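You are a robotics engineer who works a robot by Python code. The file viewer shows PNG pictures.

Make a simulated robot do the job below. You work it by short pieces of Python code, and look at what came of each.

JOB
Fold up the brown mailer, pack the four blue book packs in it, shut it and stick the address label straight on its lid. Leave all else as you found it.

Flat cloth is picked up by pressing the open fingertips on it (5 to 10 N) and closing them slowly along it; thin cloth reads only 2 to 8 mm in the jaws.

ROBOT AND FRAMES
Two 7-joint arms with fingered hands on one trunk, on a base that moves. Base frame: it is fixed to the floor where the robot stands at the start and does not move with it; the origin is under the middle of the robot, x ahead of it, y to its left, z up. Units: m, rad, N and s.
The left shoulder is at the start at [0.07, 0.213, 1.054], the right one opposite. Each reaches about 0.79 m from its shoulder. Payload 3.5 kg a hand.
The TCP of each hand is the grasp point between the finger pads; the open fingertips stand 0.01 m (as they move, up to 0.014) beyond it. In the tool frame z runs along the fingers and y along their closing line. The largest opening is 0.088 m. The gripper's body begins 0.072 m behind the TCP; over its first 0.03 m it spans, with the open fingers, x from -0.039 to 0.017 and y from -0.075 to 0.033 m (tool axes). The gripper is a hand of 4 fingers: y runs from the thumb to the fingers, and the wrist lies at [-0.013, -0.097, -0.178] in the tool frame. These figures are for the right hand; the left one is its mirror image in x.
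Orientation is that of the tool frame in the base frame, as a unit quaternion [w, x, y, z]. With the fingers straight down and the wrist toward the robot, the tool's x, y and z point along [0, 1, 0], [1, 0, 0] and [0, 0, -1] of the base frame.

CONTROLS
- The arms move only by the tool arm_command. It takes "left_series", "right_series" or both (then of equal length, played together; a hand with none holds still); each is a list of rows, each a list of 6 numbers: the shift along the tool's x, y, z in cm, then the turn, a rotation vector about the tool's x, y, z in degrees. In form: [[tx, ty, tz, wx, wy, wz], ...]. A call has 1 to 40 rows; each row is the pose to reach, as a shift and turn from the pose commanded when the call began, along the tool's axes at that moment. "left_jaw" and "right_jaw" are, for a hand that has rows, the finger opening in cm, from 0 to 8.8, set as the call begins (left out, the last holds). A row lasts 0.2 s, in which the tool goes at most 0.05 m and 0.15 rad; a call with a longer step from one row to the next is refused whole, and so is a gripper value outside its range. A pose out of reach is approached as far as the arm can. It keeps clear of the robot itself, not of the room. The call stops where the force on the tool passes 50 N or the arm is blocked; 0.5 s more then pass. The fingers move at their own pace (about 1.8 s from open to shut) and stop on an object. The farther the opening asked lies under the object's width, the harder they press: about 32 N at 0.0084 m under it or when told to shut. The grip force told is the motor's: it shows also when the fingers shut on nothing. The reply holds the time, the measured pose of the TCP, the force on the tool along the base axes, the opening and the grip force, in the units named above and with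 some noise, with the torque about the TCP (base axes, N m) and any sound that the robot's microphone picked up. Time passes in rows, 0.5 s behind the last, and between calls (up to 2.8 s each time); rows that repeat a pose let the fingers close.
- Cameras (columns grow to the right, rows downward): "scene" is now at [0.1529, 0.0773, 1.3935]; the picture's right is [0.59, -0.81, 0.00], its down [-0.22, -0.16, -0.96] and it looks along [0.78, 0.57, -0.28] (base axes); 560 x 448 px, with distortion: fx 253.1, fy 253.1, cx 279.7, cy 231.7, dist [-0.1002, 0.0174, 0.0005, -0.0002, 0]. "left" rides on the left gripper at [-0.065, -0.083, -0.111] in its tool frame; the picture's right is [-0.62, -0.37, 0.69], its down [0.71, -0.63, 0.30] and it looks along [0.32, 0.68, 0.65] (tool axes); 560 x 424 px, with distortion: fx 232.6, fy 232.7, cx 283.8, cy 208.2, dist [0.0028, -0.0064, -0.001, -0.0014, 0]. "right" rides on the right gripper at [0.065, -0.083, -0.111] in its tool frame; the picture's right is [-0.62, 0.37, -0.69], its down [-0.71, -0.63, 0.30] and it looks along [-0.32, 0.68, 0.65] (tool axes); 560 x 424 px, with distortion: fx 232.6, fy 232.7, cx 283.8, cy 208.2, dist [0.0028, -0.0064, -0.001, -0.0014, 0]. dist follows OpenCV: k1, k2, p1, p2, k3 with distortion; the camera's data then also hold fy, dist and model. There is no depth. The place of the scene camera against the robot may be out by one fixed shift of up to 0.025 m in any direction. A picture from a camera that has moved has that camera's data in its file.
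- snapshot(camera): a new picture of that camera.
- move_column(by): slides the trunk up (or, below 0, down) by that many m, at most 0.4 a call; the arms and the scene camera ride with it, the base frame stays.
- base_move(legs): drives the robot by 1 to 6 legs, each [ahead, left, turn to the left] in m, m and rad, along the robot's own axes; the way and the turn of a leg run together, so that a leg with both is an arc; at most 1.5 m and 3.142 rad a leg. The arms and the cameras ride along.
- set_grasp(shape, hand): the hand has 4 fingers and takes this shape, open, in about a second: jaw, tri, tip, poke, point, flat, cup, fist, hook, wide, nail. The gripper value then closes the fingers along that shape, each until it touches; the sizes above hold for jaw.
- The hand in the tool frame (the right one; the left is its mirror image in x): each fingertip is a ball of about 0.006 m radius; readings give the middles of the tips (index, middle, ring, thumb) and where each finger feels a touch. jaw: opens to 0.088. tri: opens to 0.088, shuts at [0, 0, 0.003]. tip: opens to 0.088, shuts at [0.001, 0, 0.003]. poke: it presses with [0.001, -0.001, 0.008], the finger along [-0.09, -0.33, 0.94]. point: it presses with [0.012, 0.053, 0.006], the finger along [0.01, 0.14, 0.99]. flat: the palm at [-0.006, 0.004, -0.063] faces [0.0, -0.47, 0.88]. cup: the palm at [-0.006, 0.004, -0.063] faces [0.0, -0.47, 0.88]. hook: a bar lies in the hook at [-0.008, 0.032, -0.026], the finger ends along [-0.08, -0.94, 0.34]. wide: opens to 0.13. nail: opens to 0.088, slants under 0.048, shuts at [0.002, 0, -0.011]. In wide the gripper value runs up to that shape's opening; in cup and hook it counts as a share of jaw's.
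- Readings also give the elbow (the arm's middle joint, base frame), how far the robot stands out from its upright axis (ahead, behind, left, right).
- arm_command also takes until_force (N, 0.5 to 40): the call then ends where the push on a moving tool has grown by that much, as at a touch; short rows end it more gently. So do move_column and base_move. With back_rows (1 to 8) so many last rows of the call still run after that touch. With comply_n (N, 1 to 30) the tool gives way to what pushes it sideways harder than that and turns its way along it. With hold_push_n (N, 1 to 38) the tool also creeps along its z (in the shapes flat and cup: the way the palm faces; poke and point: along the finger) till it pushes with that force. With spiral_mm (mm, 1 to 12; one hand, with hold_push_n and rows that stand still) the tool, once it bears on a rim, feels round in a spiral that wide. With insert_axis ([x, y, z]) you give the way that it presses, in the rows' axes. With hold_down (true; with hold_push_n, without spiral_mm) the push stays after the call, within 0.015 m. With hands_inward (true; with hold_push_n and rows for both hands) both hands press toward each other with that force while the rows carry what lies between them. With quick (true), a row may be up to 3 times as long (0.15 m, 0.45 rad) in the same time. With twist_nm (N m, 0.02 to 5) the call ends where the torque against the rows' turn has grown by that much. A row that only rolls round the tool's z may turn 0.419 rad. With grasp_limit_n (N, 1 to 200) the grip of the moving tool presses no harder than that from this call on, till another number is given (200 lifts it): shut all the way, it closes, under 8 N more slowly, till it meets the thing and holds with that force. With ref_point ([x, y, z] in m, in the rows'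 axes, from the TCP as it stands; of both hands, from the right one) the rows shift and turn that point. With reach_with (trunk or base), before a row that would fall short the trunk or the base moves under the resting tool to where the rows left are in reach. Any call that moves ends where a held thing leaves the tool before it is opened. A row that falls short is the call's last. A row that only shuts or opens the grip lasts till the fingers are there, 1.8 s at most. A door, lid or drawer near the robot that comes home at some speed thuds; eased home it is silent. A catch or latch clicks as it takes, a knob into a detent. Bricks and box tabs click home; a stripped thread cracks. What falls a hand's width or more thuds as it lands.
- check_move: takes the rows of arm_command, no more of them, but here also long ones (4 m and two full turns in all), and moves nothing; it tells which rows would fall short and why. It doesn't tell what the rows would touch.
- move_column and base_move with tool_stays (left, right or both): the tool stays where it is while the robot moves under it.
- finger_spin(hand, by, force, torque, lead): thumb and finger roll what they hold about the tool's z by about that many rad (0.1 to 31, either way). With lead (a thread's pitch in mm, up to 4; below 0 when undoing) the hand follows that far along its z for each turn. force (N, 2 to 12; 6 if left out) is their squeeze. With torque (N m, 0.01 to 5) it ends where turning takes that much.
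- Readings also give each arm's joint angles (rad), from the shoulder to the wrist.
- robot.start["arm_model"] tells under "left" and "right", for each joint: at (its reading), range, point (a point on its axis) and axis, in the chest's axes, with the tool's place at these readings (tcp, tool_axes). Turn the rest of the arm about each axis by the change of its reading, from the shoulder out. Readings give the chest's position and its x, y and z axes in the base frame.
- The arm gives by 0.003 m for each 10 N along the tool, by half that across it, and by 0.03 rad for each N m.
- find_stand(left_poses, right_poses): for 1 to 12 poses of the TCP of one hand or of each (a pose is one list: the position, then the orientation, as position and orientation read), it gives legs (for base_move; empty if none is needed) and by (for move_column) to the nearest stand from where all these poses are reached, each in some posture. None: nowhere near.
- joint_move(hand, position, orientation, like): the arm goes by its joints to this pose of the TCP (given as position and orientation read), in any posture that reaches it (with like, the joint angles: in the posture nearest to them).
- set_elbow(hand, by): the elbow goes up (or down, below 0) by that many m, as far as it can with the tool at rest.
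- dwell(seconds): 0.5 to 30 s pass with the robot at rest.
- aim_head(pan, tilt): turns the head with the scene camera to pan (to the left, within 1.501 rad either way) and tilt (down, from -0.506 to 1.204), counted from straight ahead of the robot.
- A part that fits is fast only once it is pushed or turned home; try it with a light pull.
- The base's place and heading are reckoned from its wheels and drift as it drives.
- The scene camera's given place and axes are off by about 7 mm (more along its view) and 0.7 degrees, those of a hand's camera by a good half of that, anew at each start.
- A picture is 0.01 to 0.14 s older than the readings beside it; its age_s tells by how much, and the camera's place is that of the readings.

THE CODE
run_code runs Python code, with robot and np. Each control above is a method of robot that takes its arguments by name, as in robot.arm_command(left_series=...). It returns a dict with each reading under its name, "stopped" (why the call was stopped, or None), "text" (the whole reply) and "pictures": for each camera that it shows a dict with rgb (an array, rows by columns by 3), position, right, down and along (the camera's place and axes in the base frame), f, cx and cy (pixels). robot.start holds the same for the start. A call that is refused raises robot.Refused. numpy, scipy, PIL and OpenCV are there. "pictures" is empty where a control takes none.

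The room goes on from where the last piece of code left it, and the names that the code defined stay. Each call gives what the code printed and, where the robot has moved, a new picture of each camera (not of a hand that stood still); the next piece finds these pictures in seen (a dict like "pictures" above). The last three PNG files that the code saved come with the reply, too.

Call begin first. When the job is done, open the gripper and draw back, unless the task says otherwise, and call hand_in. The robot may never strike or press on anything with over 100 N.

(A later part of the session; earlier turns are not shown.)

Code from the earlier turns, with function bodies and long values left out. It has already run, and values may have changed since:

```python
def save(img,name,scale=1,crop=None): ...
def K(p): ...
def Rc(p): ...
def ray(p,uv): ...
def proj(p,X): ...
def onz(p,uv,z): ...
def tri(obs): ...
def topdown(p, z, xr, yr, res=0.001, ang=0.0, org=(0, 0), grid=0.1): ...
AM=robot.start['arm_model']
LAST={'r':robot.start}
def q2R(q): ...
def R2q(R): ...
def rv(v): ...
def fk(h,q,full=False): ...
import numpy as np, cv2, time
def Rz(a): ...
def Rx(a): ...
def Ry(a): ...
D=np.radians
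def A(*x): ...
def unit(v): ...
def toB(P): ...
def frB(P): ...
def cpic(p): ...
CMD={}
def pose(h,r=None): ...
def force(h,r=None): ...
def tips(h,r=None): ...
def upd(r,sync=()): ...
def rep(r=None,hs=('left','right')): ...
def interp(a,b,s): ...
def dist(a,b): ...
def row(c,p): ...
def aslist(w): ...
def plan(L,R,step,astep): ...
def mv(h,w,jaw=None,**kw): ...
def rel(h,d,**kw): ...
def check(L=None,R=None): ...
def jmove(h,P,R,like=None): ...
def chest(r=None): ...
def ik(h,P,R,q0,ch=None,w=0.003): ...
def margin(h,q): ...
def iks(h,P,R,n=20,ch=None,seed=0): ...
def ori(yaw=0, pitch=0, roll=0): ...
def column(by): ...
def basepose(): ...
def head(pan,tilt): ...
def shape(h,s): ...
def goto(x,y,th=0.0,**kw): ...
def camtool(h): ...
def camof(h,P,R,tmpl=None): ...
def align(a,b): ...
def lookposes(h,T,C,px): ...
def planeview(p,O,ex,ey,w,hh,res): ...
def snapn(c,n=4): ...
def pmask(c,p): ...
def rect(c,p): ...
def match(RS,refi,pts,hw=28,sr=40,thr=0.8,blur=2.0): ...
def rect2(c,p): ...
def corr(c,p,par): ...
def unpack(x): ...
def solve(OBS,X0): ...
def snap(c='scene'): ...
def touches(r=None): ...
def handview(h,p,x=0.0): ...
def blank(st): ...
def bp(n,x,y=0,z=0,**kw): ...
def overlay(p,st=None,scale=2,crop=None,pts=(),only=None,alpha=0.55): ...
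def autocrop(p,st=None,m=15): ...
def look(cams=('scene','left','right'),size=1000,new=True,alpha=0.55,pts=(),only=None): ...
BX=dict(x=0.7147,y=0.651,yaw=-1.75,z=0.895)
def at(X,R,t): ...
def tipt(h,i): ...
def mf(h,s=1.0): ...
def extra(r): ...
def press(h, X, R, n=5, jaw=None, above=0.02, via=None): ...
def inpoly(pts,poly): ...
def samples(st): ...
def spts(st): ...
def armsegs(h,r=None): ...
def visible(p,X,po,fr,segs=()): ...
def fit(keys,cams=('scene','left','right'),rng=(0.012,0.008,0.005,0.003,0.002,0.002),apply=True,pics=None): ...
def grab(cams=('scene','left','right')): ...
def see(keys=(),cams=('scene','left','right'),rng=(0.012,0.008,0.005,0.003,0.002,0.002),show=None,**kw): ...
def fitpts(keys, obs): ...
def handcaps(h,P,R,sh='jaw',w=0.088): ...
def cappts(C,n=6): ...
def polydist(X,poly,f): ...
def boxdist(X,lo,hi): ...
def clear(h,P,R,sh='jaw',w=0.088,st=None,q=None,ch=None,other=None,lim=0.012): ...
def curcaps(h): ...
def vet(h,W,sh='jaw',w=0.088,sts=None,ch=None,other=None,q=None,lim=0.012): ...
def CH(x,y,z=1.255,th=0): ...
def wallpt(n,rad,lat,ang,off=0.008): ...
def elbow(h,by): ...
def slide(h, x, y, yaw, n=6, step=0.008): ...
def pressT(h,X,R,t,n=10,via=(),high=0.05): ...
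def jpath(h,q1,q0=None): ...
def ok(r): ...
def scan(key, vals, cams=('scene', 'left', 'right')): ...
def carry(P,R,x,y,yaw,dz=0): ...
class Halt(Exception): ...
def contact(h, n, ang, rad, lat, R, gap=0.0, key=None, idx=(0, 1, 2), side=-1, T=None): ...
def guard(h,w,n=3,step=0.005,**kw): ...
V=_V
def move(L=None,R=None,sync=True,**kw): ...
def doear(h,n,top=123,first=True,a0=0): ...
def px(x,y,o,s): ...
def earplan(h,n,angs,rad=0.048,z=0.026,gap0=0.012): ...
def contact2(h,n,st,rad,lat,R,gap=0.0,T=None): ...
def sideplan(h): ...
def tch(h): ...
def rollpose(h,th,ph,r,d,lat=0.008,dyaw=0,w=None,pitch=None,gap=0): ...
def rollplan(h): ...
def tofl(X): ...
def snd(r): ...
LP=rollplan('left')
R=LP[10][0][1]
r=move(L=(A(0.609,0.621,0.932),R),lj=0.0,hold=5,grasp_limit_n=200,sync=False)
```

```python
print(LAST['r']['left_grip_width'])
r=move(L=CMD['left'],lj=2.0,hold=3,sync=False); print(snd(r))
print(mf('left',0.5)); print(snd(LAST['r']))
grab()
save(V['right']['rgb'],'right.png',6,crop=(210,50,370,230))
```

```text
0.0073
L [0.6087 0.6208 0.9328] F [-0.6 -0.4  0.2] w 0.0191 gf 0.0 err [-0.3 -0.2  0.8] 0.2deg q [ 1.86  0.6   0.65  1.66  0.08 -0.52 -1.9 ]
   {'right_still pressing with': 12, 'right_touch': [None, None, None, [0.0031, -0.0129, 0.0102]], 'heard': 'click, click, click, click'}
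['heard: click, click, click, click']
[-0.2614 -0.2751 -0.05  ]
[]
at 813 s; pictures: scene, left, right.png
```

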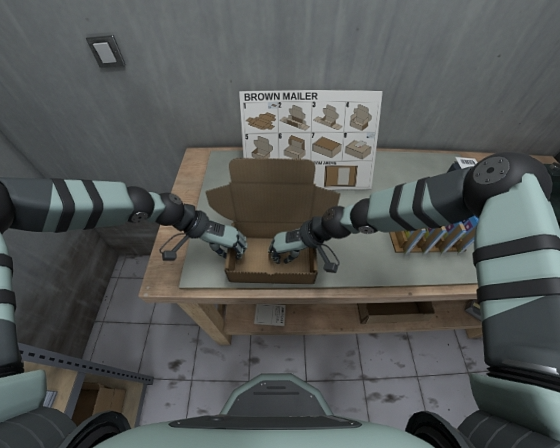

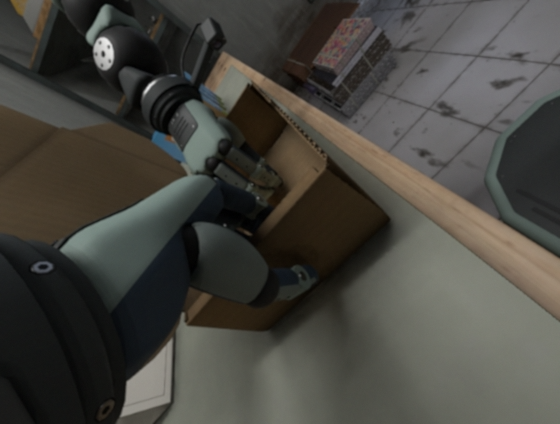

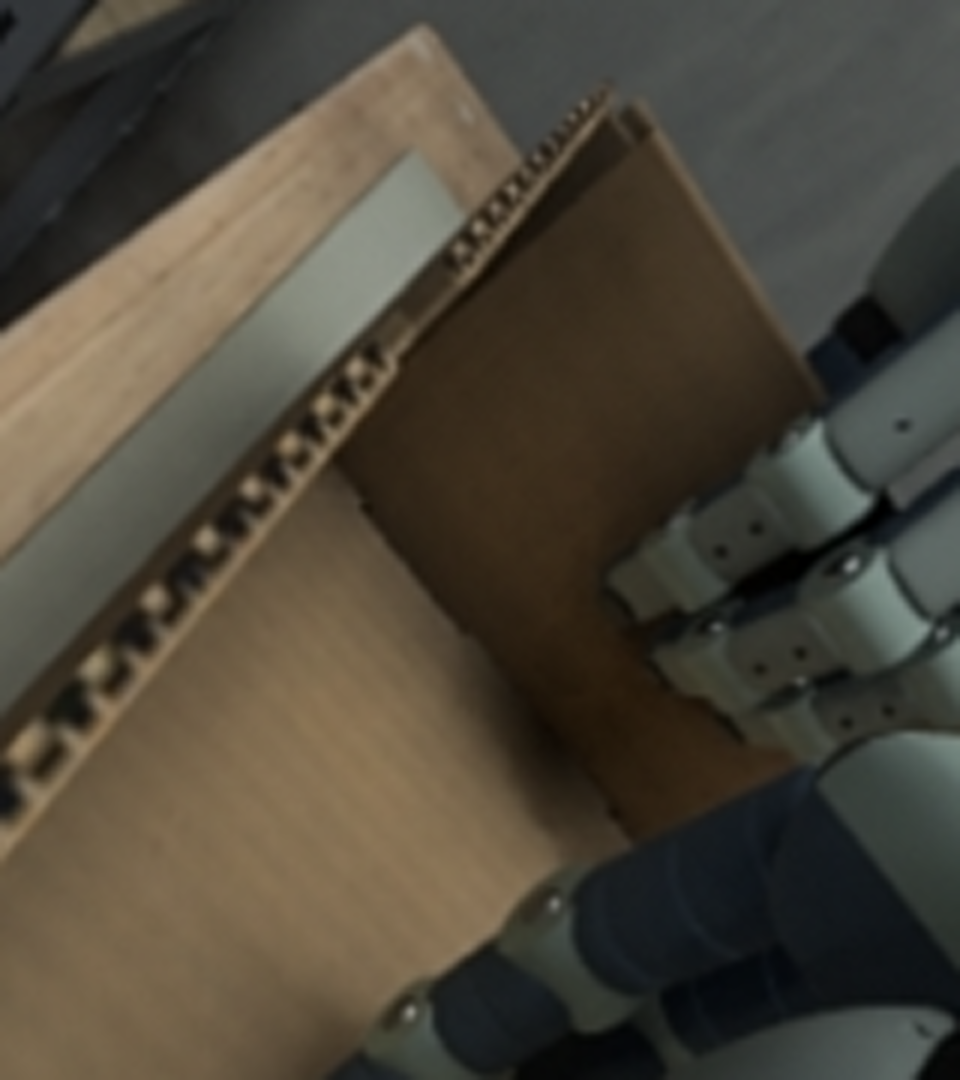

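```python
BX['Ob']=90;BX['Ib']=180
r=move(L=CMD['left'],lj=3.5,hold=1,quiet=True); print(snd(r))
r=rel('left',A(0,0,0.10),step=0.02); print(snd(r))
P,R=pose('right'); CMD['right']=(P,R)
r=mv('right',[(P+A(0,0,0.01),R),(P+A(0,-0.01,0.14),R)],step=0.025); print(snd(r))
r=move(L=(A(0.58,0.70,1.06),ori(-80,10)),R=(A(0.58,0.33,1.08),ori(80,10)),step=0.04,hold=1); print(snd(r))
see(('x','y','yaw','F','B','L'))
print(BX)
```

```text
[]
L [0.6085 0.6191 1.0313] F [ 0.  -0.2  0.6] w 0.0337 gf 0.0 err [-0.5 -1.9 -0.7] 0.2deg q [ 2.12  0.65  0.66  1.77  0.17 -0.61 -1.77]
   {'right_still pressing with': 12, 'right_touch': [None, None, None, [0.0036, -0.0148, 0.0098]]}
[]
R [0.6071 0.48   1.0405] F [0.1 0.3 0.5] w 0.0092 gf 0.0 err [ 1.3 -1.  -6. ] 0.3deg q [ 2.18  0.43  0.6   1.83 -0.04 -0.4  -1.44]
[]
L [0.5786 0.7028 1.0611] F [-0.6  0.5 -0.7] w 0.0337 gf 0.1 err [-1.4  2.8  1.1] 0.3deg q [ 2.38  1.    0.52  1.97  0.3  -0.6  -1.8 ]
R [0.5811 0.3311 1.0784] F [-0.6  0.6  0.2] w 0.0092 gf 0.1 err [ 1.1  1.1 -1.6] 0.2deg q [ 2.51  0.83  0.29  1.97  0.02 -0.62 -1.66]
[]
fit {'x': 0.6146, 'y': 0.5167, 'yaw': 178.5, 'F': 86.7, 'B': 86.0, 'L': -0.1}
a scene crop (188, 142, 355, 299) scale 6
b left crop (104, 104, 413, 312) scale 3
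c right crop (138, 110, 436, 314) scale 3
{'x': 0.6145597181314167, 'y': 0.5167363682836296, 'yaw': 178.48138858742973, 'z': 0.895, 'Ib': 180, 'Ob': 90, 'Ia': 180, 'Oa': 90, 'B': 85.99977734674691, 'L': -0.0971200971056841, 'T': 0, 'F': 86.74698008613953, 'Bb': 88.51358358013015, 'Fb': 92.59272640969766, 'Ba': 90.58462211000545, 'Fa': 93.97884466586667}
at 820 s; pictures: scene, right, left, a.png, b.png, c.png
```

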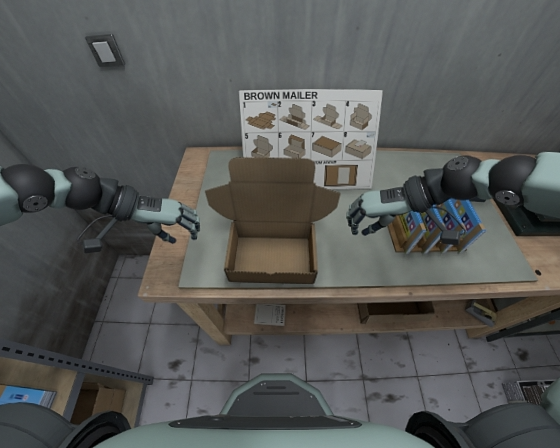

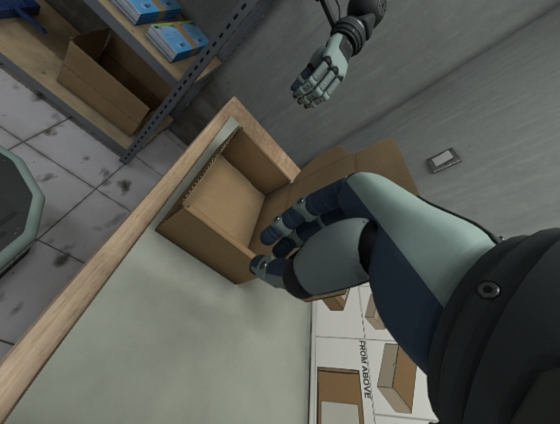

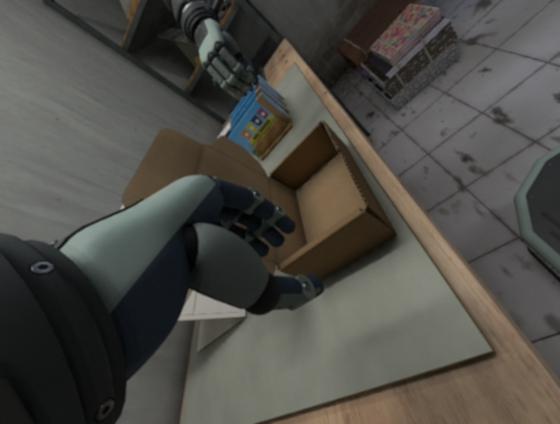

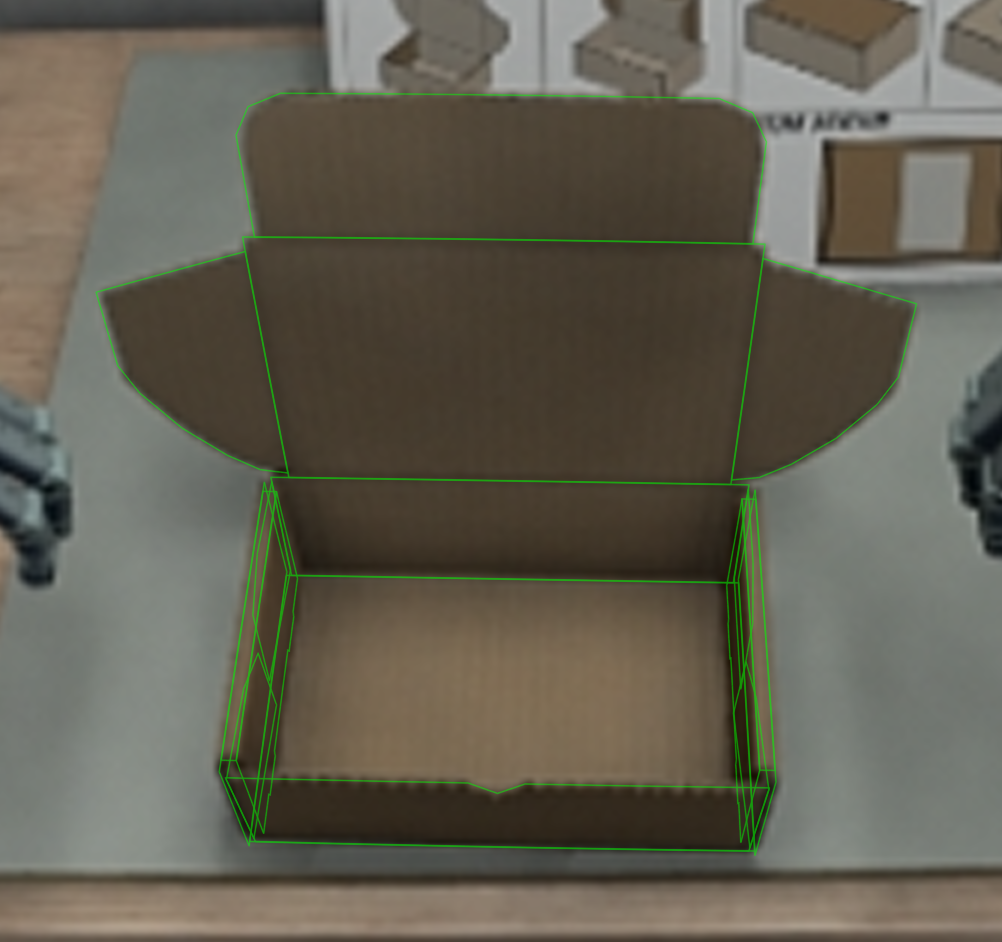

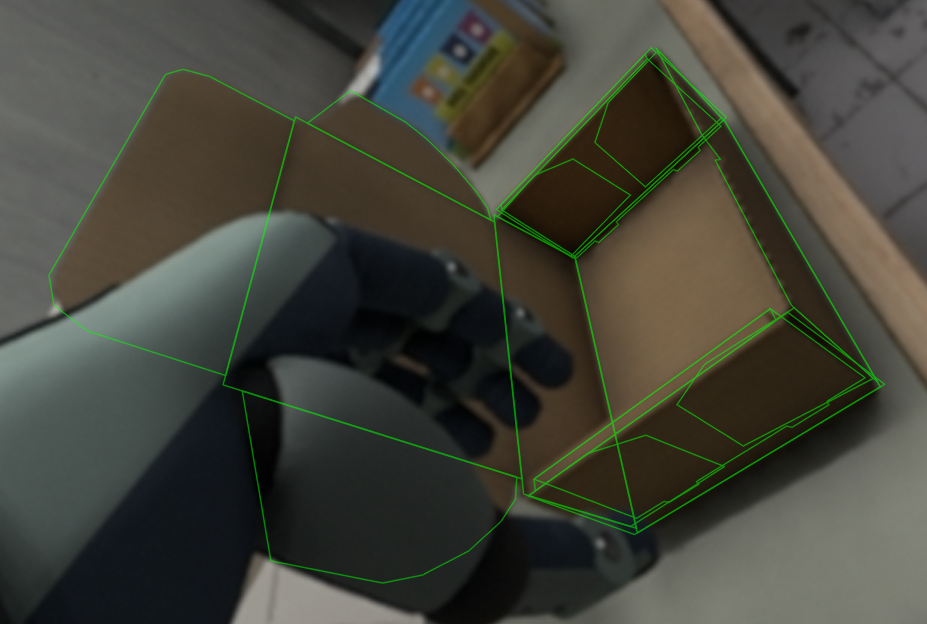

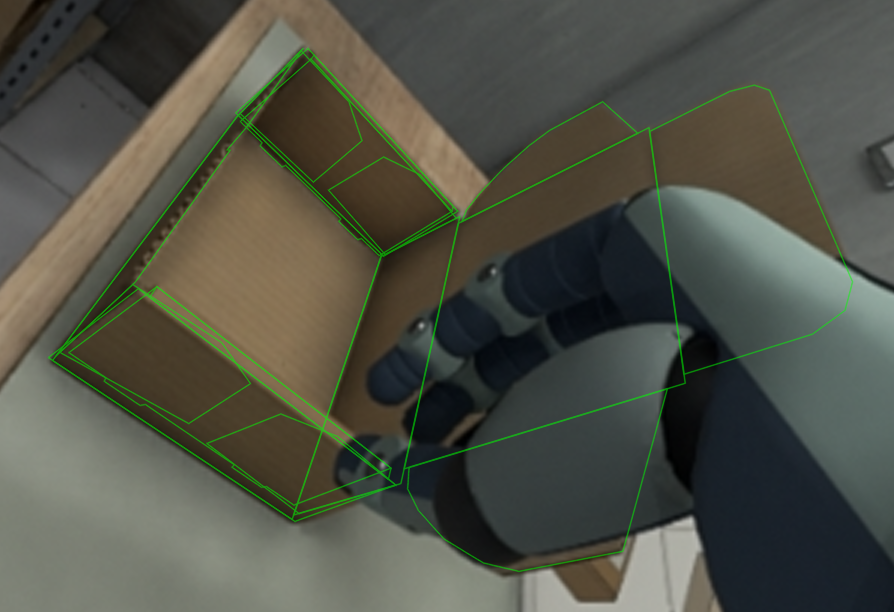

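```python
print(chest(), basepose())
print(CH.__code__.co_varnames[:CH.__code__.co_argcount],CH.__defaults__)
for w in (0.012,0.05,0.088):
    print(w)
    for c in handcaps('right',A(0,0,0),np.eye(3),'jaw',w): print('  ',[np.round(x,3) if not isinstance(x,str) else x for x in c])
q0=np.array(LAST['r']['right_joint angles'])
print(ik('right',*pose('right'),q0))
```

```text
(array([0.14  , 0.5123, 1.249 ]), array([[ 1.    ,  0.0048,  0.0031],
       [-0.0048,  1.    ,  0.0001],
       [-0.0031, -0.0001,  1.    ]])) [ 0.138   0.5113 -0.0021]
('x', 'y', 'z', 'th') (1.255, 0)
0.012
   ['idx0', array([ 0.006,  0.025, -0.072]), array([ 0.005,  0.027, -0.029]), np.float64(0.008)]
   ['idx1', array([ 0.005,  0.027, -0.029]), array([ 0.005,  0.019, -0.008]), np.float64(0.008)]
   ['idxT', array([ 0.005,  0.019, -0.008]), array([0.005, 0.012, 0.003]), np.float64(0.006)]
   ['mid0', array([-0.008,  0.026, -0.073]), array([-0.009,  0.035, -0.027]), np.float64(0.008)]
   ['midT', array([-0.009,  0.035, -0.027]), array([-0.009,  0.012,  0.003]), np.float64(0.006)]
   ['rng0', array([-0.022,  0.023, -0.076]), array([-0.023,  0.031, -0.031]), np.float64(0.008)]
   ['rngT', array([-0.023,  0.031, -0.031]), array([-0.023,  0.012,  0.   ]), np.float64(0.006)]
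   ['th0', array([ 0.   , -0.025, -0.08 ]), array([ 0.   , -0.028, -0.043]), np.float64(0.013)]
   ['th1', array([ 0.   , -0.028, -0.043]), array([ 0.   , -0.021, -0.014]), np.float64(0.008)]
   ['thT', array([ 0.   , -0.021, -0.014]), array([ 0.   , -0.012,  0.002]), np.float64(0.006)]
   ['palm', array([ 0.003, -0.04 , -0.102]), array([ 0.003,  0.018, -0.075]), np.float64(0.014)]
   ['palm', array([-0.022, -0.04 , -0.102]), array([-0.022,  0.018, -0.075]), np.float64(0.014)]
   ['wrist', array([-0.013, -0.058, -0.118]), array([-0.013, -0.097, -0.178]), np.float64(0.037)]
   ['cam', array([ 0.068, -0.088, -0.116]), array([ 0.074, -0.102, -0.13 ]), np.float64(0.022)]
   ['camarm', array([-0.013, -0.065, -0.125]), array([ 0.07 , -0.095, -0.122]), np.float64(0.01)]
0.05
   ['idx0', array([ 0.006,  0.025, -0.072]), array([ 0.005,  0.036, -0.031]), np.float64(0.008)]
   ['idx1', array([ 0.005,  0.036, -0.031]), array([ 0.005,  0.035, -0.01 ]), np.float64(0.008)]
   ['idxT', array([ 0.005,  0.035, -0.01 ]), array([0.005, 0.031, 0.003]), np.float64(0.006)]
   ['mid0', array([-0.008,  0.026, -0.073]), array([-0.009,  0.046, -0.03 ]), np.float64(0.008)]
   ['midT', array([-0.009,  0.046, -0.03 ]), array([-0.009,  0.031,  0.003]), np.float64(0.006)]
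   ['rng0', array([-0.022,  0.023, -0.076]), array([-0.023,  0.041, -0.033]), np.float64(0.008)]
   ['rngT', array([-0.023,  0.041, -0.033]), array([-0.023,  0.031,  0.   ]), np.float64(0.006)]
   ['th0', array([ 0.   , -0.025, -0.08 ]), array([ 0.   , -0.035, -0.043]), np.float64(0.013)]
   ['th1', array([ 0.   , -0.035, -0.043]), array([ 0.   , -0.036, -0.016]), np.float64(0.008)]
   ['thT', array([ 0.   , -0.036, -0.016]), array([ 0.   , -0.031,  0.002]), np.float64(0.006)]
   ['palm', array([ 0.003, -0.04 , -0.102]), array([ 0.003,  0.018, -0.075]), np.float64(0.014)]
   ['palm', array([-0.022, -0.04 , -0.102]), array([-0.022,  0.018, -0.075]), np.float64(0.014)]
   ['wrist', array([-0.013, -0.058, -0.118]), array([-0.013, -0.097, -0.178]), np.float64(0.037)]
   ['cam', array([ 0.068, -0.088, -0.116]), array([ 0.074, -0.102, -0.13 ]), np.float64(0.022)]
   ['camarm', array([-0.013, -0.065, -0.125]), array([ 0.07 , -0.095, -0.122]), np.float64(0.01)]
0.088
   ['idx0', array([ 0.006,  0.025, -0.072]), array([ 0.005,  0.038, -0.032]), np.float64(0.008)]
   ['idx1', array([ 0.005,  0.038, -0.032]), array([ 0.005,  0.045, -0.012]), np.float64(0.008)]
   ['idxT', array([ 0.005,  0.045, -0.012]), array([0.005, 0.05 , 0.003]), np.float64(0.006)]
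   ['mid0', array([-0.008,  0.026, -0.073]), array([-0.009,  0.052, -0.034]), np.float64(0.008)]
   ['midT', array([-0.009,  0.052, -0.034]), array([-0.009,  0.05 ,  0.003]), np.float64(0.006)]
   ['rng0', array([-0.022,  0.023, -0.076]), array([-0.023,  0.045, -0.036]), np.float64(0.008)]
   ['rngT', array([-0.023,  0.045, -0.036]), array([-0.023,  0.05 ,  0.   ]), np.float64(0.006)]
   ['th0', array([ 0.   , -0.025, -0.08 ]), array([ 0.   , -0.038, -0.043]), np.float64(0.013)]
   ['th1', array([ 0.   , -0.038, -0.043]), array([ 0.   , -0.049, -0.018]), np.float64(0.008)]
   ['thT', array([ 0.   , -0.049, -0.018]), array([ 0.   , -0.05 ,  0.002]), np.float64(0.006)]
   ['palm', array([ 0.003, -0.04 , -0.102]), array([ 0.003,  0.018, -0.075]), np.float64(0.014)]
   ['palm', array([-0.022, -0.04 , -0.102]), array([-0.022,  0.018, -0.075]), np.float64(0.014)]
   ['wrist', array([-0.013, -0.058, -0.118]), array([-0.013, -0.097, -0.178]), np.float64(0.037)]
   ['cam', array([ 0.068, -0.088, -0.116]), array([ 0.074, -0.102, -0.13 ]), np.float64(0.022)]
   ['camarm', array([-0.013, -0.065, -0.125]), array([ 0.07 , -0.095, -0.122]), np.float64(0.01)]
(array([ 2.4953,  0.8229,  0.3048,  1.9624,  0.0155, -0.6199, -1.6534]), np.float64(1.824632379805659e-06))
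at 820 s; pictures: none, as the robot has not moved
```

```python
poses={'p1':(A(0.708,0.147,0.99),ori(90,0)),'p4':(A(0.708,-0.02,0.99),ori(90,0)),'p4up':(A(0.708,-0.02,1.11),ori(90,0)),
 'pl':(A(0.626,0.517,0.98),ori(0,30)),'plup':(A(0.58,0.517,1.09),ori(0,20)),'end':(A(0.61,0.517,0.92),ori(0,0))}
q0=np.array(LAST['r']['right_joint angles'])
for bx in (0.138,0.18):
  for by in (0.42,0.36,0.30):
    for cz in (1.25,1.15):
        out=[]
        for k,(P,R) in poses.items():
            q,e=ik('right',P,R,q0,ch=CH(bx,by,cz))
            out.append(f"{k}:{'ok' if e<1e-3 else 'NO'} {margin('right',q):.2f} q4={q[3]:.2f}")
        print(bx,by,cz,' | '.join(out))
print(AM['right'] if not isinstance(AM['right'],dict) else [j['range'] for j in AM['right']['joints']] if 'joints' in AM['right'] else AM['right'].keys())
```

```text
0.138 0.42 1.25 p1:ok 0.90 q4=1.02 | p4:NO 0.18 q4=0.21 | p4up:NO 0.18 q4=0.22 | pl:ok 0.32 q4=1.74 | plup:ok 0.02 q4=1.85 | end:ok 0.02 q4=1.47
0.138 0.42 1.15 p1:ok 0.77 q4=1.07 | p4:NO 0.18 q4=0.22 | p4up:NO 0.09 q4=0.21 | pl:ok 0.17 q4=1.87 | plup:ok 0.02 q4=1.89 | end:ok 0.02 q4=1.63
0.138 0.36 1.25 p1:ok 0.88 q4=1.13 | p4:ok 0.53 q4=0.57 | p4up:ok 0.43 q4=0.64 | pl:ok 0.26 q4=1.52 | plup:NO 0.02 q4=1.65 | end:ok 0.02 q4=1.07
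0.138 0.36 1.15 p1:ok 0.83 q4=1.17 | p4:ok 0.46 q4=0.65 | p4up:NO 0.14 q4=0.33 | pl:ok 0.21 q4=1.65 | plup:NO 0.02 q4=1.57 | end:NO 0.02 q4=1.20
0.138 0.3 1.25 p1:ok 0.79 q4=1.18 | p4:ok 0.78 q4=0.88 | p4up:ok 0.62 q4=0.92 | pl:ok 0.05 q4=1.23 | plup:NO 0.02 q4=1.47 | end:NO 0.02 q4=1.09
0.138 0.3 1.15 p1:ok 0.81 q4=1.23 | p4:ok 0.66 q4=0.93 | p4up:ok 0.40 q4=0.76 | pl:ok 0.06 q4=1.37 | plup:NO 0.02 q4=1.44 | end:NO 0.02 q4=1.10
0.18 0.42 1.25 p1:ok 0.92 q4=1.30 | p4:ok 0.54 q4=0.65 | p4up:ok 0.39 q4=0.72 | pl:ok 0.18 q4=1.85 | plup:NO 0.02 q4=2.00 | end:ok 0.02 q4=1.61
0.18 0.42 1.15 p1:ok 0.68 q4=1.35 | p4:ok 0.43 q4=0.73 | p4up:ok 0.13 q4=0.46 | pl:ok 0.03 q4=1.98 | plup:ok 0.02 q4=2.00 | end:ok 0.02 q4=1.76
0.18 0.36 1.25 p1:ok 0.92 q4=1.40 | p4:ok 0.77 q4=0.99 | p4up:ok 0.60 q4=1.03 | pl:ok 0.21 q4=1.62 | plup:NO 0.02 q4=1.86 | end:NO 0.02 q4=1.24
0.18 0.36 1.15 p1:ok 0.68 q4=1.44 | p4:ok 0.64 q4=1.04 | p4up:ok 0.38 q4=0.89 | pl:ok 0.07 q4=1.75 | plup:NO 0.02 q4=1.71 | end:NO 0.02 q4=1.42
0.18 0.3 1.25 p1:ok 0.86 q4=1.44 | p4:ok 0.93 q4=1.19 | p4up:ok 0.66 q4=1.23 | pl:ok 0.04 q4=1.35 | plup:NO 0.02 q4=1.63 | end:ok 0.02 q4=1.20
0.18 0.3 1.15 p1:ok 0.71 q4=1.48 | p4:ok 0.70 q4=1.24 | p4up:ok 0.53 q4=1.11 | pl:ok 0.04 q4=1.48 | plup:NO 0.02 q4=1.58 | end:NO 0.02 q4=1.28
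dict_keys(['at', 'range', 'point', 'axis', 'slides', 'tcp', 'tool_axes'])
at 820 s; pictures: none, as the robot has not moved
```

```python
print(np.round(AM['right']['range'],2).tolist())
for (bx,by,th,bv) in ((0.17,0.40,0,0.517),(0.17,0.38,15,0.517),(0.17,0.36,25,0.517),(0.17,0.36,0,0.42),(0.17,0.36,12,0.42)):
    print(bx,by,th,bv)
    for k,(P,R) in poses.items():
        P=P.copy()
        if k in('pl','plup','end'): P[1]=bv
        ch=CH(bx,by,1.25,D(th))
        s=iks('right',P,R,n=8,ch=ch)
        print('   ',k, (np.round(s[0][1],2) if not np.isscalar(s[0][1]) else np.round(s[0][1],2), np.round(s[0][0],2)) if s else None)
```

```text
[[-1.15, 2.97], [-0.4, 2.57], [-2.57, 2.57], [0.03, 2.51], [-1.47, 1.47], [-2.01, 2.01], [-3.0, 3.0]]
0.17 0.4 0 0.517
    p1 (array([ 2.01,  0.45,  0.04,  1.21, -0.64, -0.91, -1.46]), np.float64(0.83))
    p4 (array([ 1.77,  0.72,  0.44,  0.68,  0.14, -1.43, -2.23]), np.float64(0.57))
    p4up (array([ 2.06,  0.72,  0.28,  0.74, -0.12, -1.58, -1.89]), np.float64(0.43))
    pl (array([ 1.14, -0.01,  1.41,  1.76,  0.13,  1.78, -1.29]), np.float64(0.23))
    plup None
    end (array([ 0.67, -0.06,  1.94,  1.62, -0.05,  1.69, -1.98]), np.float64(0.32))
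0.17 0.38 15 0.517
    p1 (array([ 2.23,  0.59, -0.39,  1.5 , -0.81, -0.73, -1.49]), np.float64(0.66))
    p4 (array([ 2.16,  1.02, -0.22,  1.01, -0.64, -1.24, -1.69]), np.float64(0.77))
    p4up (array([ 2.55,  0.96, -0.37,  1.05, -0.62, -1.43, -1.55]), np.float64(0.42))
    pl (array([ 1.08,  0.2 ,  1.51,  1.9 ,  0.19,  1.95, -1.21]), np.float64(0.06))
    plup None
    end (array([ 0.63,  0.14,  2.05,  1.79,  0.01,  1.81, -1.83]), np.float64(0.2))
0.17 0.36 25 0.517
    p1 (array([ 2.38,  0.68, -0.64,  1.65, -0.82, -0.66, -1.57]), np.float64(0.59))
    p4 (array([ 2.51,  1.11, -0.73,  1.14, -0.8 , -1.14, -1.65]), np.float64(0.46))
    p4up (array([-0.2 ,  2.18,  2.28,  1.23, -0.59, -1.36, -1.65]), np.float64(0.28))
    pl None
    plup (array([ 2.45, -0.38,  1.02,  2.09,  1.37,  0.03,  1.13]), np.float64(0.02))
    end (array([ 0.61,  0.27,  2.09,  1.88, -0.06,  1.87, -1.79]), np.float64(0.13))
0.17 0.36 0 0.42
    p1 (array([ 1.9 ,  0.65,  0.77,  1.31,  0.48, -0.85, -2.13]), np.float64(0.87))
    p4 (array([ 1.89,  0.72,  0.38,  0.91,  0.05, -1.28, -2.1 ]), np.float64(0.73))
    p4up (array([ 2.18,  0.69,  0.24,  0.95, -0.09, -1.44, -1.87]), np.float64(0.57))
    pl (array([ 1.15,  0.18,  1.42,  1.95,  0.21,  1.79, -1.21]), np.float64(0.22))
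    plup None
    end (array([ 0.59,  0.09,  2.06,  1.81,  0.08,  1.7 , -1.97]), np.float64(0.3))
0.17 0.36 12 0.42
    p1 (array([ 2.2 ,  0.53, -0.27,  1.5 , -0.73, -0.72, -1.47]), np.float64(0.74))
    p4 (array([ 2.16,  0.94, -0.13,  1.1 , -0.45, -1.19, -1.8 ]), np.float64(0.81))
    p4up (array([ 2.47,  0.88, -0.28,  1.1 , -0.65, -1.37, -1.5 ]), np.float64(0.5))
    pl (array([ 1.06,  0.4 ,  1.52,  2.11,  0.31,  1.93, -1.12]), np.float64(0.08))
    plup None
    end (array([ 0.53,  0.31,  2.11,  1.99, -0.03,  1.79, -1.95]), np.float64(0.22))
at 820 s; pictures: none, as the robot has not moved
```

```python
import time
t0=time.time()
qpick=np.array([1.9,0.65,0.4,1.1,0,-1.1,-2.0]); qpl=np.array([1.1,0.1,1.4,1.7,0.1,1.6,-1.2])
def best(h,P,R,ch,seeds):
    b=-1;bq=None
    for s in seeds:
        q,e=ik(h,P,R,s,ch=ch)
        if e<1e-3 and margin(h,q)>b: b=margin(h,q);bq=q
    return b,bq
res=[]
for bv in (0.517,0.42):
 for bx in (0.04,0.08,0.12):
  for by in (0.2,0.27,0.34):
    for th in (-25,-10,5):
        ch=CH(bx,by,1.22,D(th)); m=[]
        for k,(P,R) in poses.items():
            P=P.copy()
            if k in('pl','plup','end'): P[1]=bv
            m.append(best('right',P,R,ch,[qpl,np.array([0.7,0.1,1.9,1.6,0,1.5,-1.9])] if k in('pl','plup','end') else [qpick])[0])
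        res.append((min(m),bv,bx,by,th,np.round(m,2)))
res.sort(key=lambda x:-x[0])
for x in res[:12]: print(x)
print(time.time()-t0)
```

```text
(np.float64(0.11039001498040024), 0.42, 0.08, 0.27, 5, array([0.78, 0.5 , 0.41, 0.4 , 0.11, 0.23]))
(np.float64(0.04927893048769583), 0.42, 0.12, 0.2, 5, array([0.75, 0.96, 0.73, 0.16, 0.07, 0.05]))
(np.float64(0.023387284416324317), 0.517, 0.12, 0.34, 5, array([0.97, 0.6 , 0.42, 0.31, 0.02, 0.19]))
(-1, 0.517, 0.04, 0.2, -25, array([-1, -1, -1, -1, -1, -1]))
(-1, 0.517, 0.04, 0.2, -10, array([-1, -1, -1, -1, -1, -1]))
(-1, 0.517, 0.04, 0.2, 5, array([-1, -1, -1, -1, -1, -1]))
(-1, 0.517, 0.04, 0.27, -25, array([-1, -1, -1, -1, -1, -1]))
(-1, 0.517, 0.04, 0.27, -10, array([-1, -1, -1, -1, -1, -1]))
(-1, 0.517, 0.04, 0.27, 5, array([-1, -1, -1, -1, -1, -1]))
(-1, 0.517, 0.04, 0.34, -25, array([-1, -1, -1, -1, -1, -1]))
(-1, 0.517, 0.04, 0.34, -10, array([-1, -1, -1, -1, -1, -1]))
(-1, 0.517, 0.04, 0.34, 5, array([-1.  , -1.  , -1.  ,  0.28,  0.21,  0.11]))
75.57116031646729
at 820 s; pictures: none, as the robot has not moved
```

```python
for (bx,by,th) in ((0.0,0.56,0),(0.04,0.56,0),(0.0,0.48,0),(0.04,0.48,0),(-0.03,0.52,0)):
    ch=CH(bx,by,1.25,D(th)); out=[]
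    for k in ('pl','plup','end'):
        b,q=best('right',*poses[k],ch,[qpl,np.array([0.7,0.1,1.9,1.6,0,1.5,-1.9])]); out.append((k,round(b,2),None if q is None else np.round(q,1).tolist()))
    print(bx,by,th,out)
r=move(L=(A(0.56,0.72,1.10),ori(-80,10)),R=(A(0.58,0.36,1.12),ori(85,10)),step=0.04,hold=1)
goto(0.14,0.28,0)
head(-0.35,0.85)
print(pose('right'),pose('left'))
```

```text
0.0 0.56 0 [('pl', np.float64(0.83), [1.3, 0.4, 1.5, 1.6, 0.2, 1.2, -1.3]), ('plup', np.float64(0.11), [0.8, 0.2, 2.5, 1.9, 0.1, 1.6, -2.3]), ('end', np.float64(0.45), [1.1, 0.2, 2.0, 1.2, 1.0, 1.0, -1.2])]
0.04 0.56 0 [('pl', np.float64(0.72), [1.1, 0.5, 1.5, 1.8, -0.3, 1.3, -1.9]), ('plup', np.float64(0.19), [0.7, 0.2, 2.4, 2.0, 0.0, 1.7, -2.3]), ('end', np.float64(0.28), [1.1, 0.3, 2.0, 1.4, 1.2, 1.0, -0.9])]
0.0 0.48 0 [('pl', np.float64(0.59), [1.2, 0.2, 1.5, 1.4, 0.2, 1.2, -1.3]), ('plup', np.float64(0.34), [0.9, 0.1, 2.2, 1.7, 0.1, 1.6, -2.1]), ('end', np.float64(0.37), [1.0, -0.0, 2.2, 1.0, 0.8, 1.2, -1.5])]
0.04 0.48 0 [('pl', np.float64(0.64), [1.1, 0.2, 1.5, 1.6, -0.3, 1.4, -1.8]), ('plup', np.float64(0.29), [0.9, 0.1, 2.2, 1.9, 0.1, 1.7, -2.1]), ('end', np.float64(0.25), [0.8, 0.0, 2.3, 1.3, 0.7, 1.4, -1.6])]
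-0.03 0.52 0 [('pl', np.float64(0.67), [1.3, 0.3, 1.5, 1.4, 0.2, 1.1, -1.3]), ('plup', np.float64(0.2), [0.9, 0.1, 2.4, 1.7, 0.2, 1.5, -2.2]), ('end', np.float64(0.44), [1.1, 0.0, 2.1, 0.9, 0.8, 1.0, -1.5])]
L [0.5607 0.7197 1.098 ] F [0.2 0.9 0.1] w 0.0337 gf 0.1 err [ 0.7 -0.3 -2. ] 0.6deg q [ 2.57  1.08  0.47  2.02  0.41 -0.68 -1.81]
R [0.579  0.3588 1.1199] F [-0.5 -0.1  0.6] w 0.0092 gf 0.0 err [-1.  -1.2 -0.1] 0.6deg q [ 2.56  0.77  0.37  1.96  0.02 -0.7  -1.58]
L [0.5626 0.4881 1.0997] F [-0.2  0.3  0.5] w 0.0337 gf 0.1 err [0. 0. 0.] 0.0deg q [ 2.57  1.08  0.47  2.02  0.41 -0.68 -1.81]
R [0.5797 0.1285 1.1197] F [ 0.1 -1.   0.1] w 0.0092 gf 0.0 err [0. 0. 0.] 0.0deg q [ 2.56  0.77  0.37  1.96  0.02 -0.7  -1.58]
base [ 0.1429  0.2833 -0.0051] [0.486, 0.265, 0.543, 0.489]
(array([0.5807, 0.13  , 1.12  ]), array([[-0.9955,  0.0936,  0.0177],
       [ 0.0952,  0.9807,  0.1707],
       [-0.0014,  0.1716, -0.9852]])) (array([0.5623, 0.4901, 1.0985]), array([[ 0.9863,  0.162 ,  0.0303],
       [ 0.1648, -0.9707, -0.1751],
       [ 0.001 ,  0.1777, -0.9841]]))
at 825 s; pictures: scene, right, left
```

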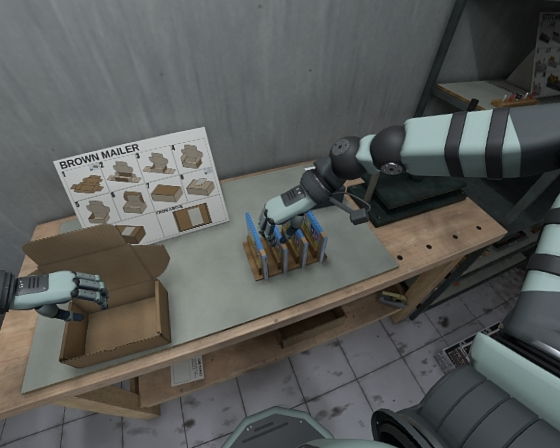

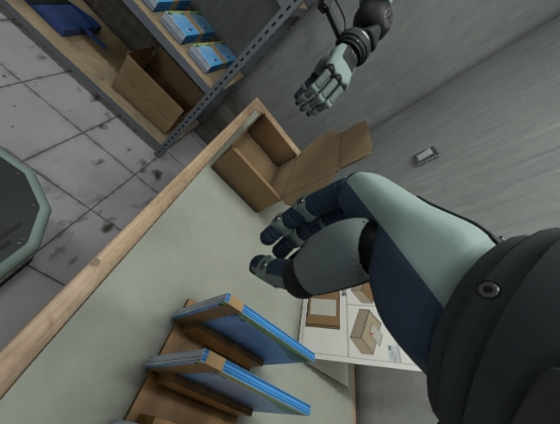

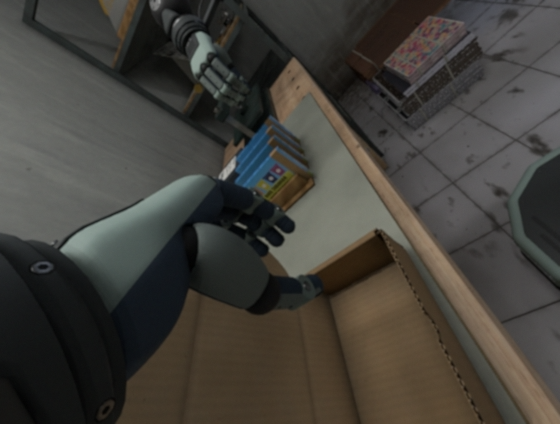

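```python
PA=snapn('right')
r=move(R=(A(0.62,0.0,1.12),ori(90,0)),step=0.04,hold=2)
PB=snapn('right'); PS=snapn('scene')
save(PA['rgb'],'a.png',5,crop=(130,270,330,424))
save(PB['rgb'],'b.png',2)
save(PS['rgb'],'c.png',6,crop=(230,160,400,300))
```

```text
R [ 0.6186 -0.0008  1.1192] F [ 0.5  0.4 -0.5] w 0.0092 gf 0.0 err [-1.4 -0.8 -0.8] 0.3deg q [ 2.54  0.69  0.16  1.59  0.04 -1.09 -1.84]
at 827 s; pictures: scene, right, a.png, b.png, c.png
```

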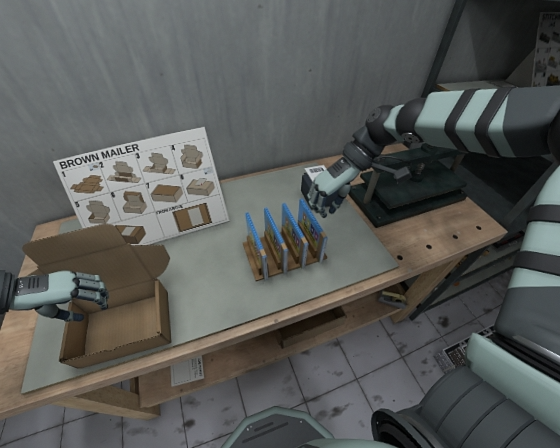

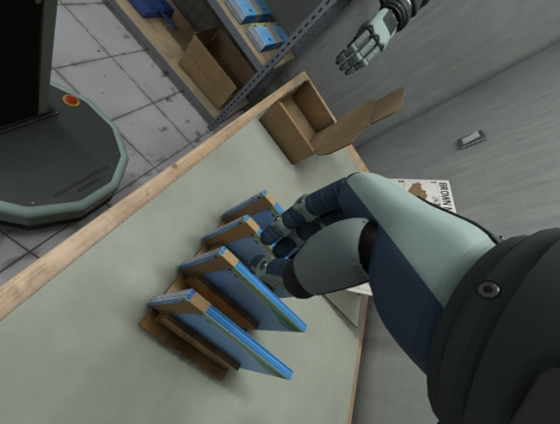

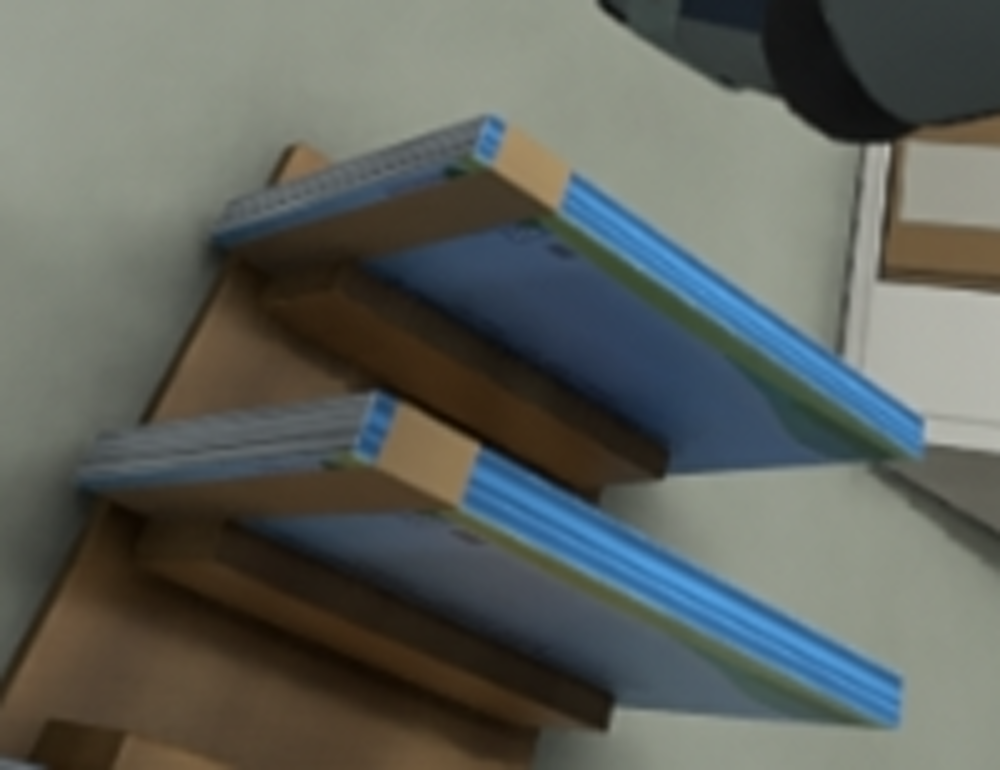

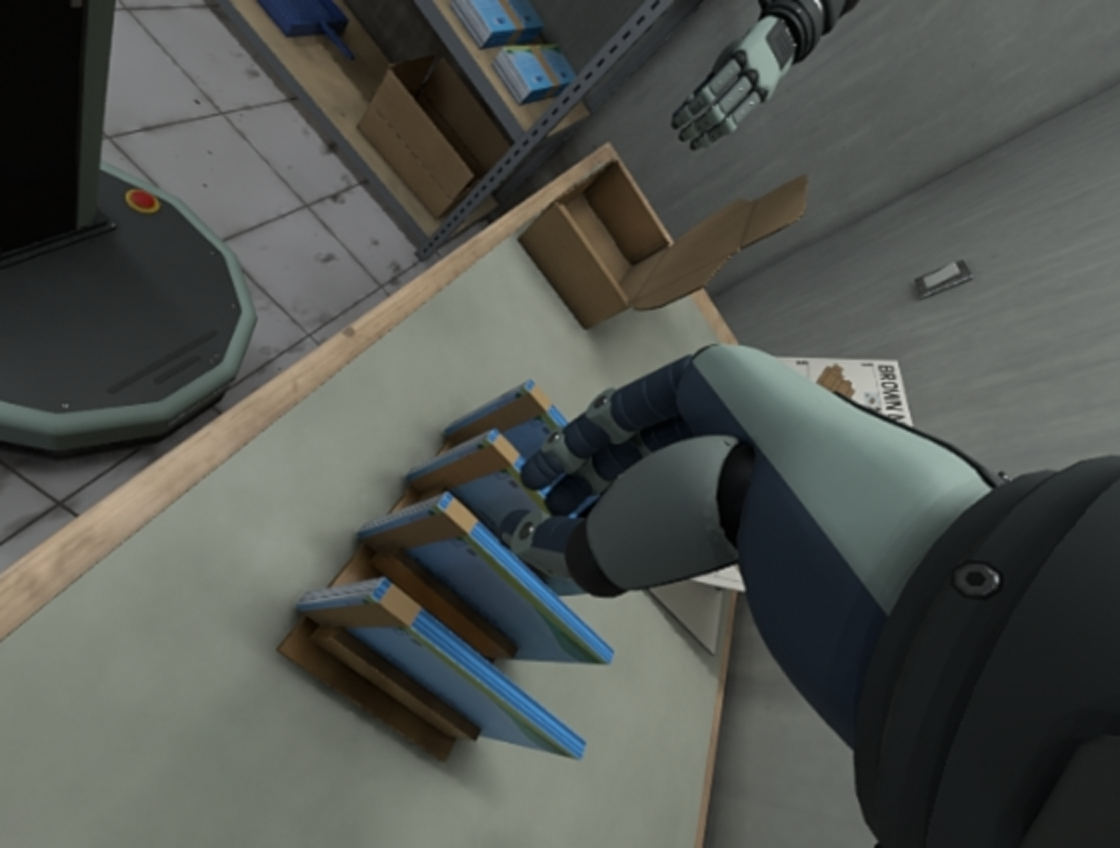

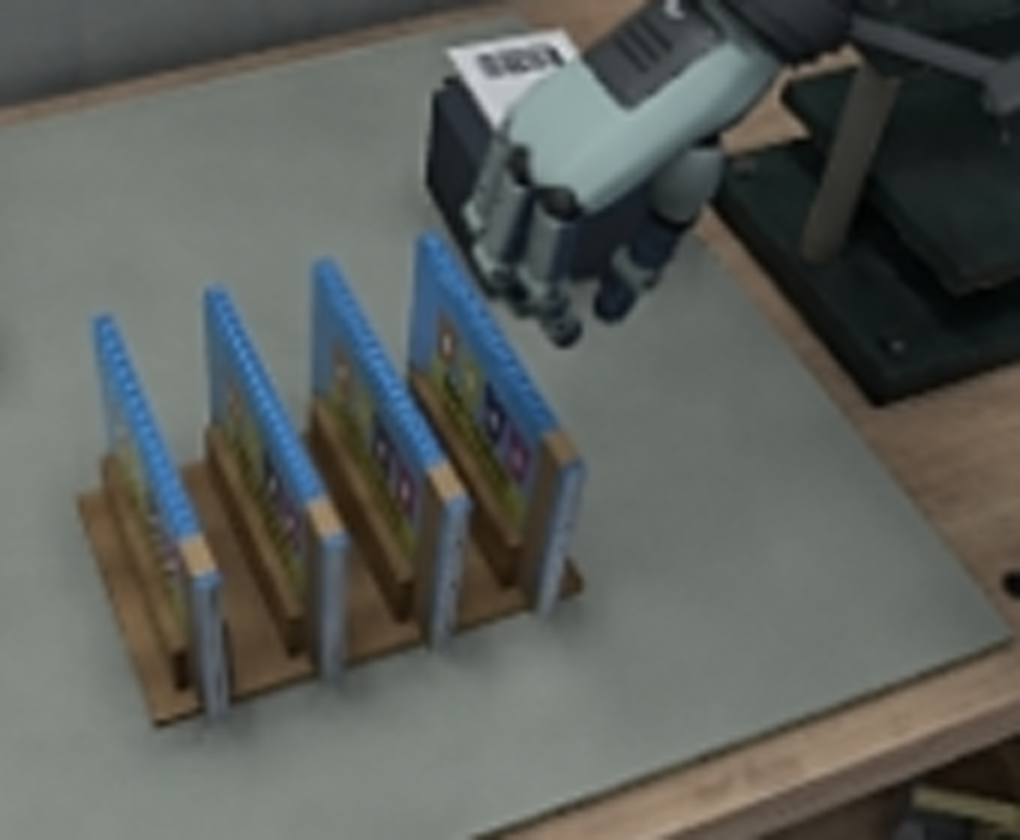

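```python
a=lambda x,y:(PA,px(x,y,(130,270),5)); b=lambda x,y:(PB,px(x,y,(0,0),2)); c=lambda x,y:(PS,px(x,y,(230,160),6))
T={'1 near':[a(487,140),b(529,385),c(206,580)],'1 far':[a(922,438),c(104,317)],
   '2 near':[a(370,425),b(492,436),c(335,538)],'2 far':[a(900,702),c(216,288)],
   '3 near':[b(445,501),c(458,499)],'3 far':[b(610,656),c(324,260)],
   '4 near':[b(380,588),c(573,463)],'4 far':[b(583,750),c(428,235)],
   '1 foot':[a(222,228),b(447,432),c(217,720)],'2 foot':[a(85,462),b(409,476),c(332,678)],'4 foot':[b(300,601),c(545,613)]}
PT={}
for k,o in T.items():
    X,e=tri(o); PT[k]=X; print(k,np.round(X,4),e)
print([np.round(onz(PA,px(x,y,(130,270),5),1.008),4) for x,y in ((380,392),(360,458),(903,678),(897,726),(497,117),(476,162))])
```

```text
1 near [0.6272 0.1465 1.0096] [array([-0.8, -0.3]), array([0.7, 0.3]), array([ 0.1, -0. ])]
1 far [0.7814 0.1452 1.0141] [array([-0.6, -0.3]), array([ 0. , -0.3])]
2 near [0.6273 0.091  1.0103] [array([-0.4,  0.3]), array([1. , 0.2]), array([0.2, 0.3])]
2 far [0.7816 0.0907 1.014 ] [array([-0.7, -0.5]), array([ 0. , -0.3])]
3 near [0.6272 0.0358 1.0115] [array([1. , 0.3]), array([0.3, 0.4])]
3 far [0.7829 0.0359 1.0108] [array([0.6, 0.3]), array([0.1, 0.3])]
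4 near [ 0.6273 -0.0184  1.0113] [array([1.9, 0.3]), array([0.4, 0.5])]
4 far [ 0.7844 -0.0189  1.0099] [array([-0.2, -0.1]), array([-0. , -0.1])]
1 foot [0.6292 0.1462 0.8957] [array([-0.5, -0. ]), array([0.2, 0.1]), array([-0. , -0.1])]
2 foot [0.6274 0.0897 0.9004] [array([0.7, 0.5]), array([ 0.3, -0.1]), array([0.2, 0.4])]
4 foot [ 0.6266 -0.0202  0.899 ] [array([0.7, 0.1]), array([0.2, 0.2])]
[array([0.6283, 0.0972, 1.008 ]), array([0.6296, 0.0869, 1.008 ]), array([0.7913, 0.0969, 1.008 ]), array([0.7906, 0.0878, 1.008 ]), array([0.6294, 0.1531, 1.008 ]), array([0.6288, 0.1423, 1.008 ])]
at 827 s; pictures: none, as the robot has not moved
```

```python
PK=[A(0.705,v,1.011) for v in (0.146,0.091,0.036,-0.019)]
Rp=ori(90,0)
G=PK[0]+A(0,0,-0.018)
vet('right',[(G+A(0,0,0.07),Rp),(G,Rp),(G+A(0,0,0.11),Rp),(A(0.63,0.2,1.11),ori(50,15))],'jaw',w=0.034,lim=0.0)
r=move(R=[(A(0.69,0.12,1.10),Rp),(G+A(0,0,0.045),Rp)],rj=3.4,step=0.03,hold=2,grasp_limit_n=18)
r=guard('right',(G,Rp),n=3,step=0.005)
r=mv('right',(G,Rp),hold=2)
print(tips('right'))
grab()
save(V['right']['rgb'],'right.png',2)
save(V['scene']['rgb'],'c.png',6,crop=(210,140,380,290))
```

```text
0 [0.705 0.146 1.063] ok [ 2.1  0.4  0.5  1.3 -0.  -0.9 -1.6] m0.79 {}
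1 [0.705 0.146 0.993] ok [ 1.9  0.4  0.5  1.2 -0.1 -0.9 -1.7] m0.77 {'thT|rack': -27, 'th1|rack': -11}
2 [0.705 0.146 1.103] ok [ 2.2  0.4  0.5  1.3  0.  -1.  -1.6] m0.79 {}
3 [0.63 0.2  1.11] ok [ 2.4  0.7  0.6  2.1  0.1  0.  -1.1] m0.40 {}
R [0.7071 0.1481 1.0381] F [ 0.3 -0.4 -0.5] w 0.0343 gf 0.1 err [2.1 2.1 0.1] 0.1deg q [ 2.05  0.38  0.49  1.27 -0.06 -0.91 -1.6 ]
R [0.7052 0.1464 0.9934] F [ 0.2  0.1 -0.5] w 0.0343 gf 0.0 err [0.2 0.4 0.4] 0.1deg q [ 1.96  0.37  0.48  1.24 -0.09 -0.85 -1.63]
R [0.7051 0.1462 0.9934] F [0.2 0.1 0.5] w 0.0343 gf 0.0 err [0.1 0.2 0.4] 0.2deg q [ 1.96  0.37  0.48  1.25 -0.09 -0.85 -1.63]
[[0.6998 0.1693 0.9905]
 [0.7137 0.1693 0.9904]
 [0.7277 0.1695 0.9934]
 [0.7052 0.1219 0.9915]]
at 833 s; pictures: scene, right, right.png, c.png
```

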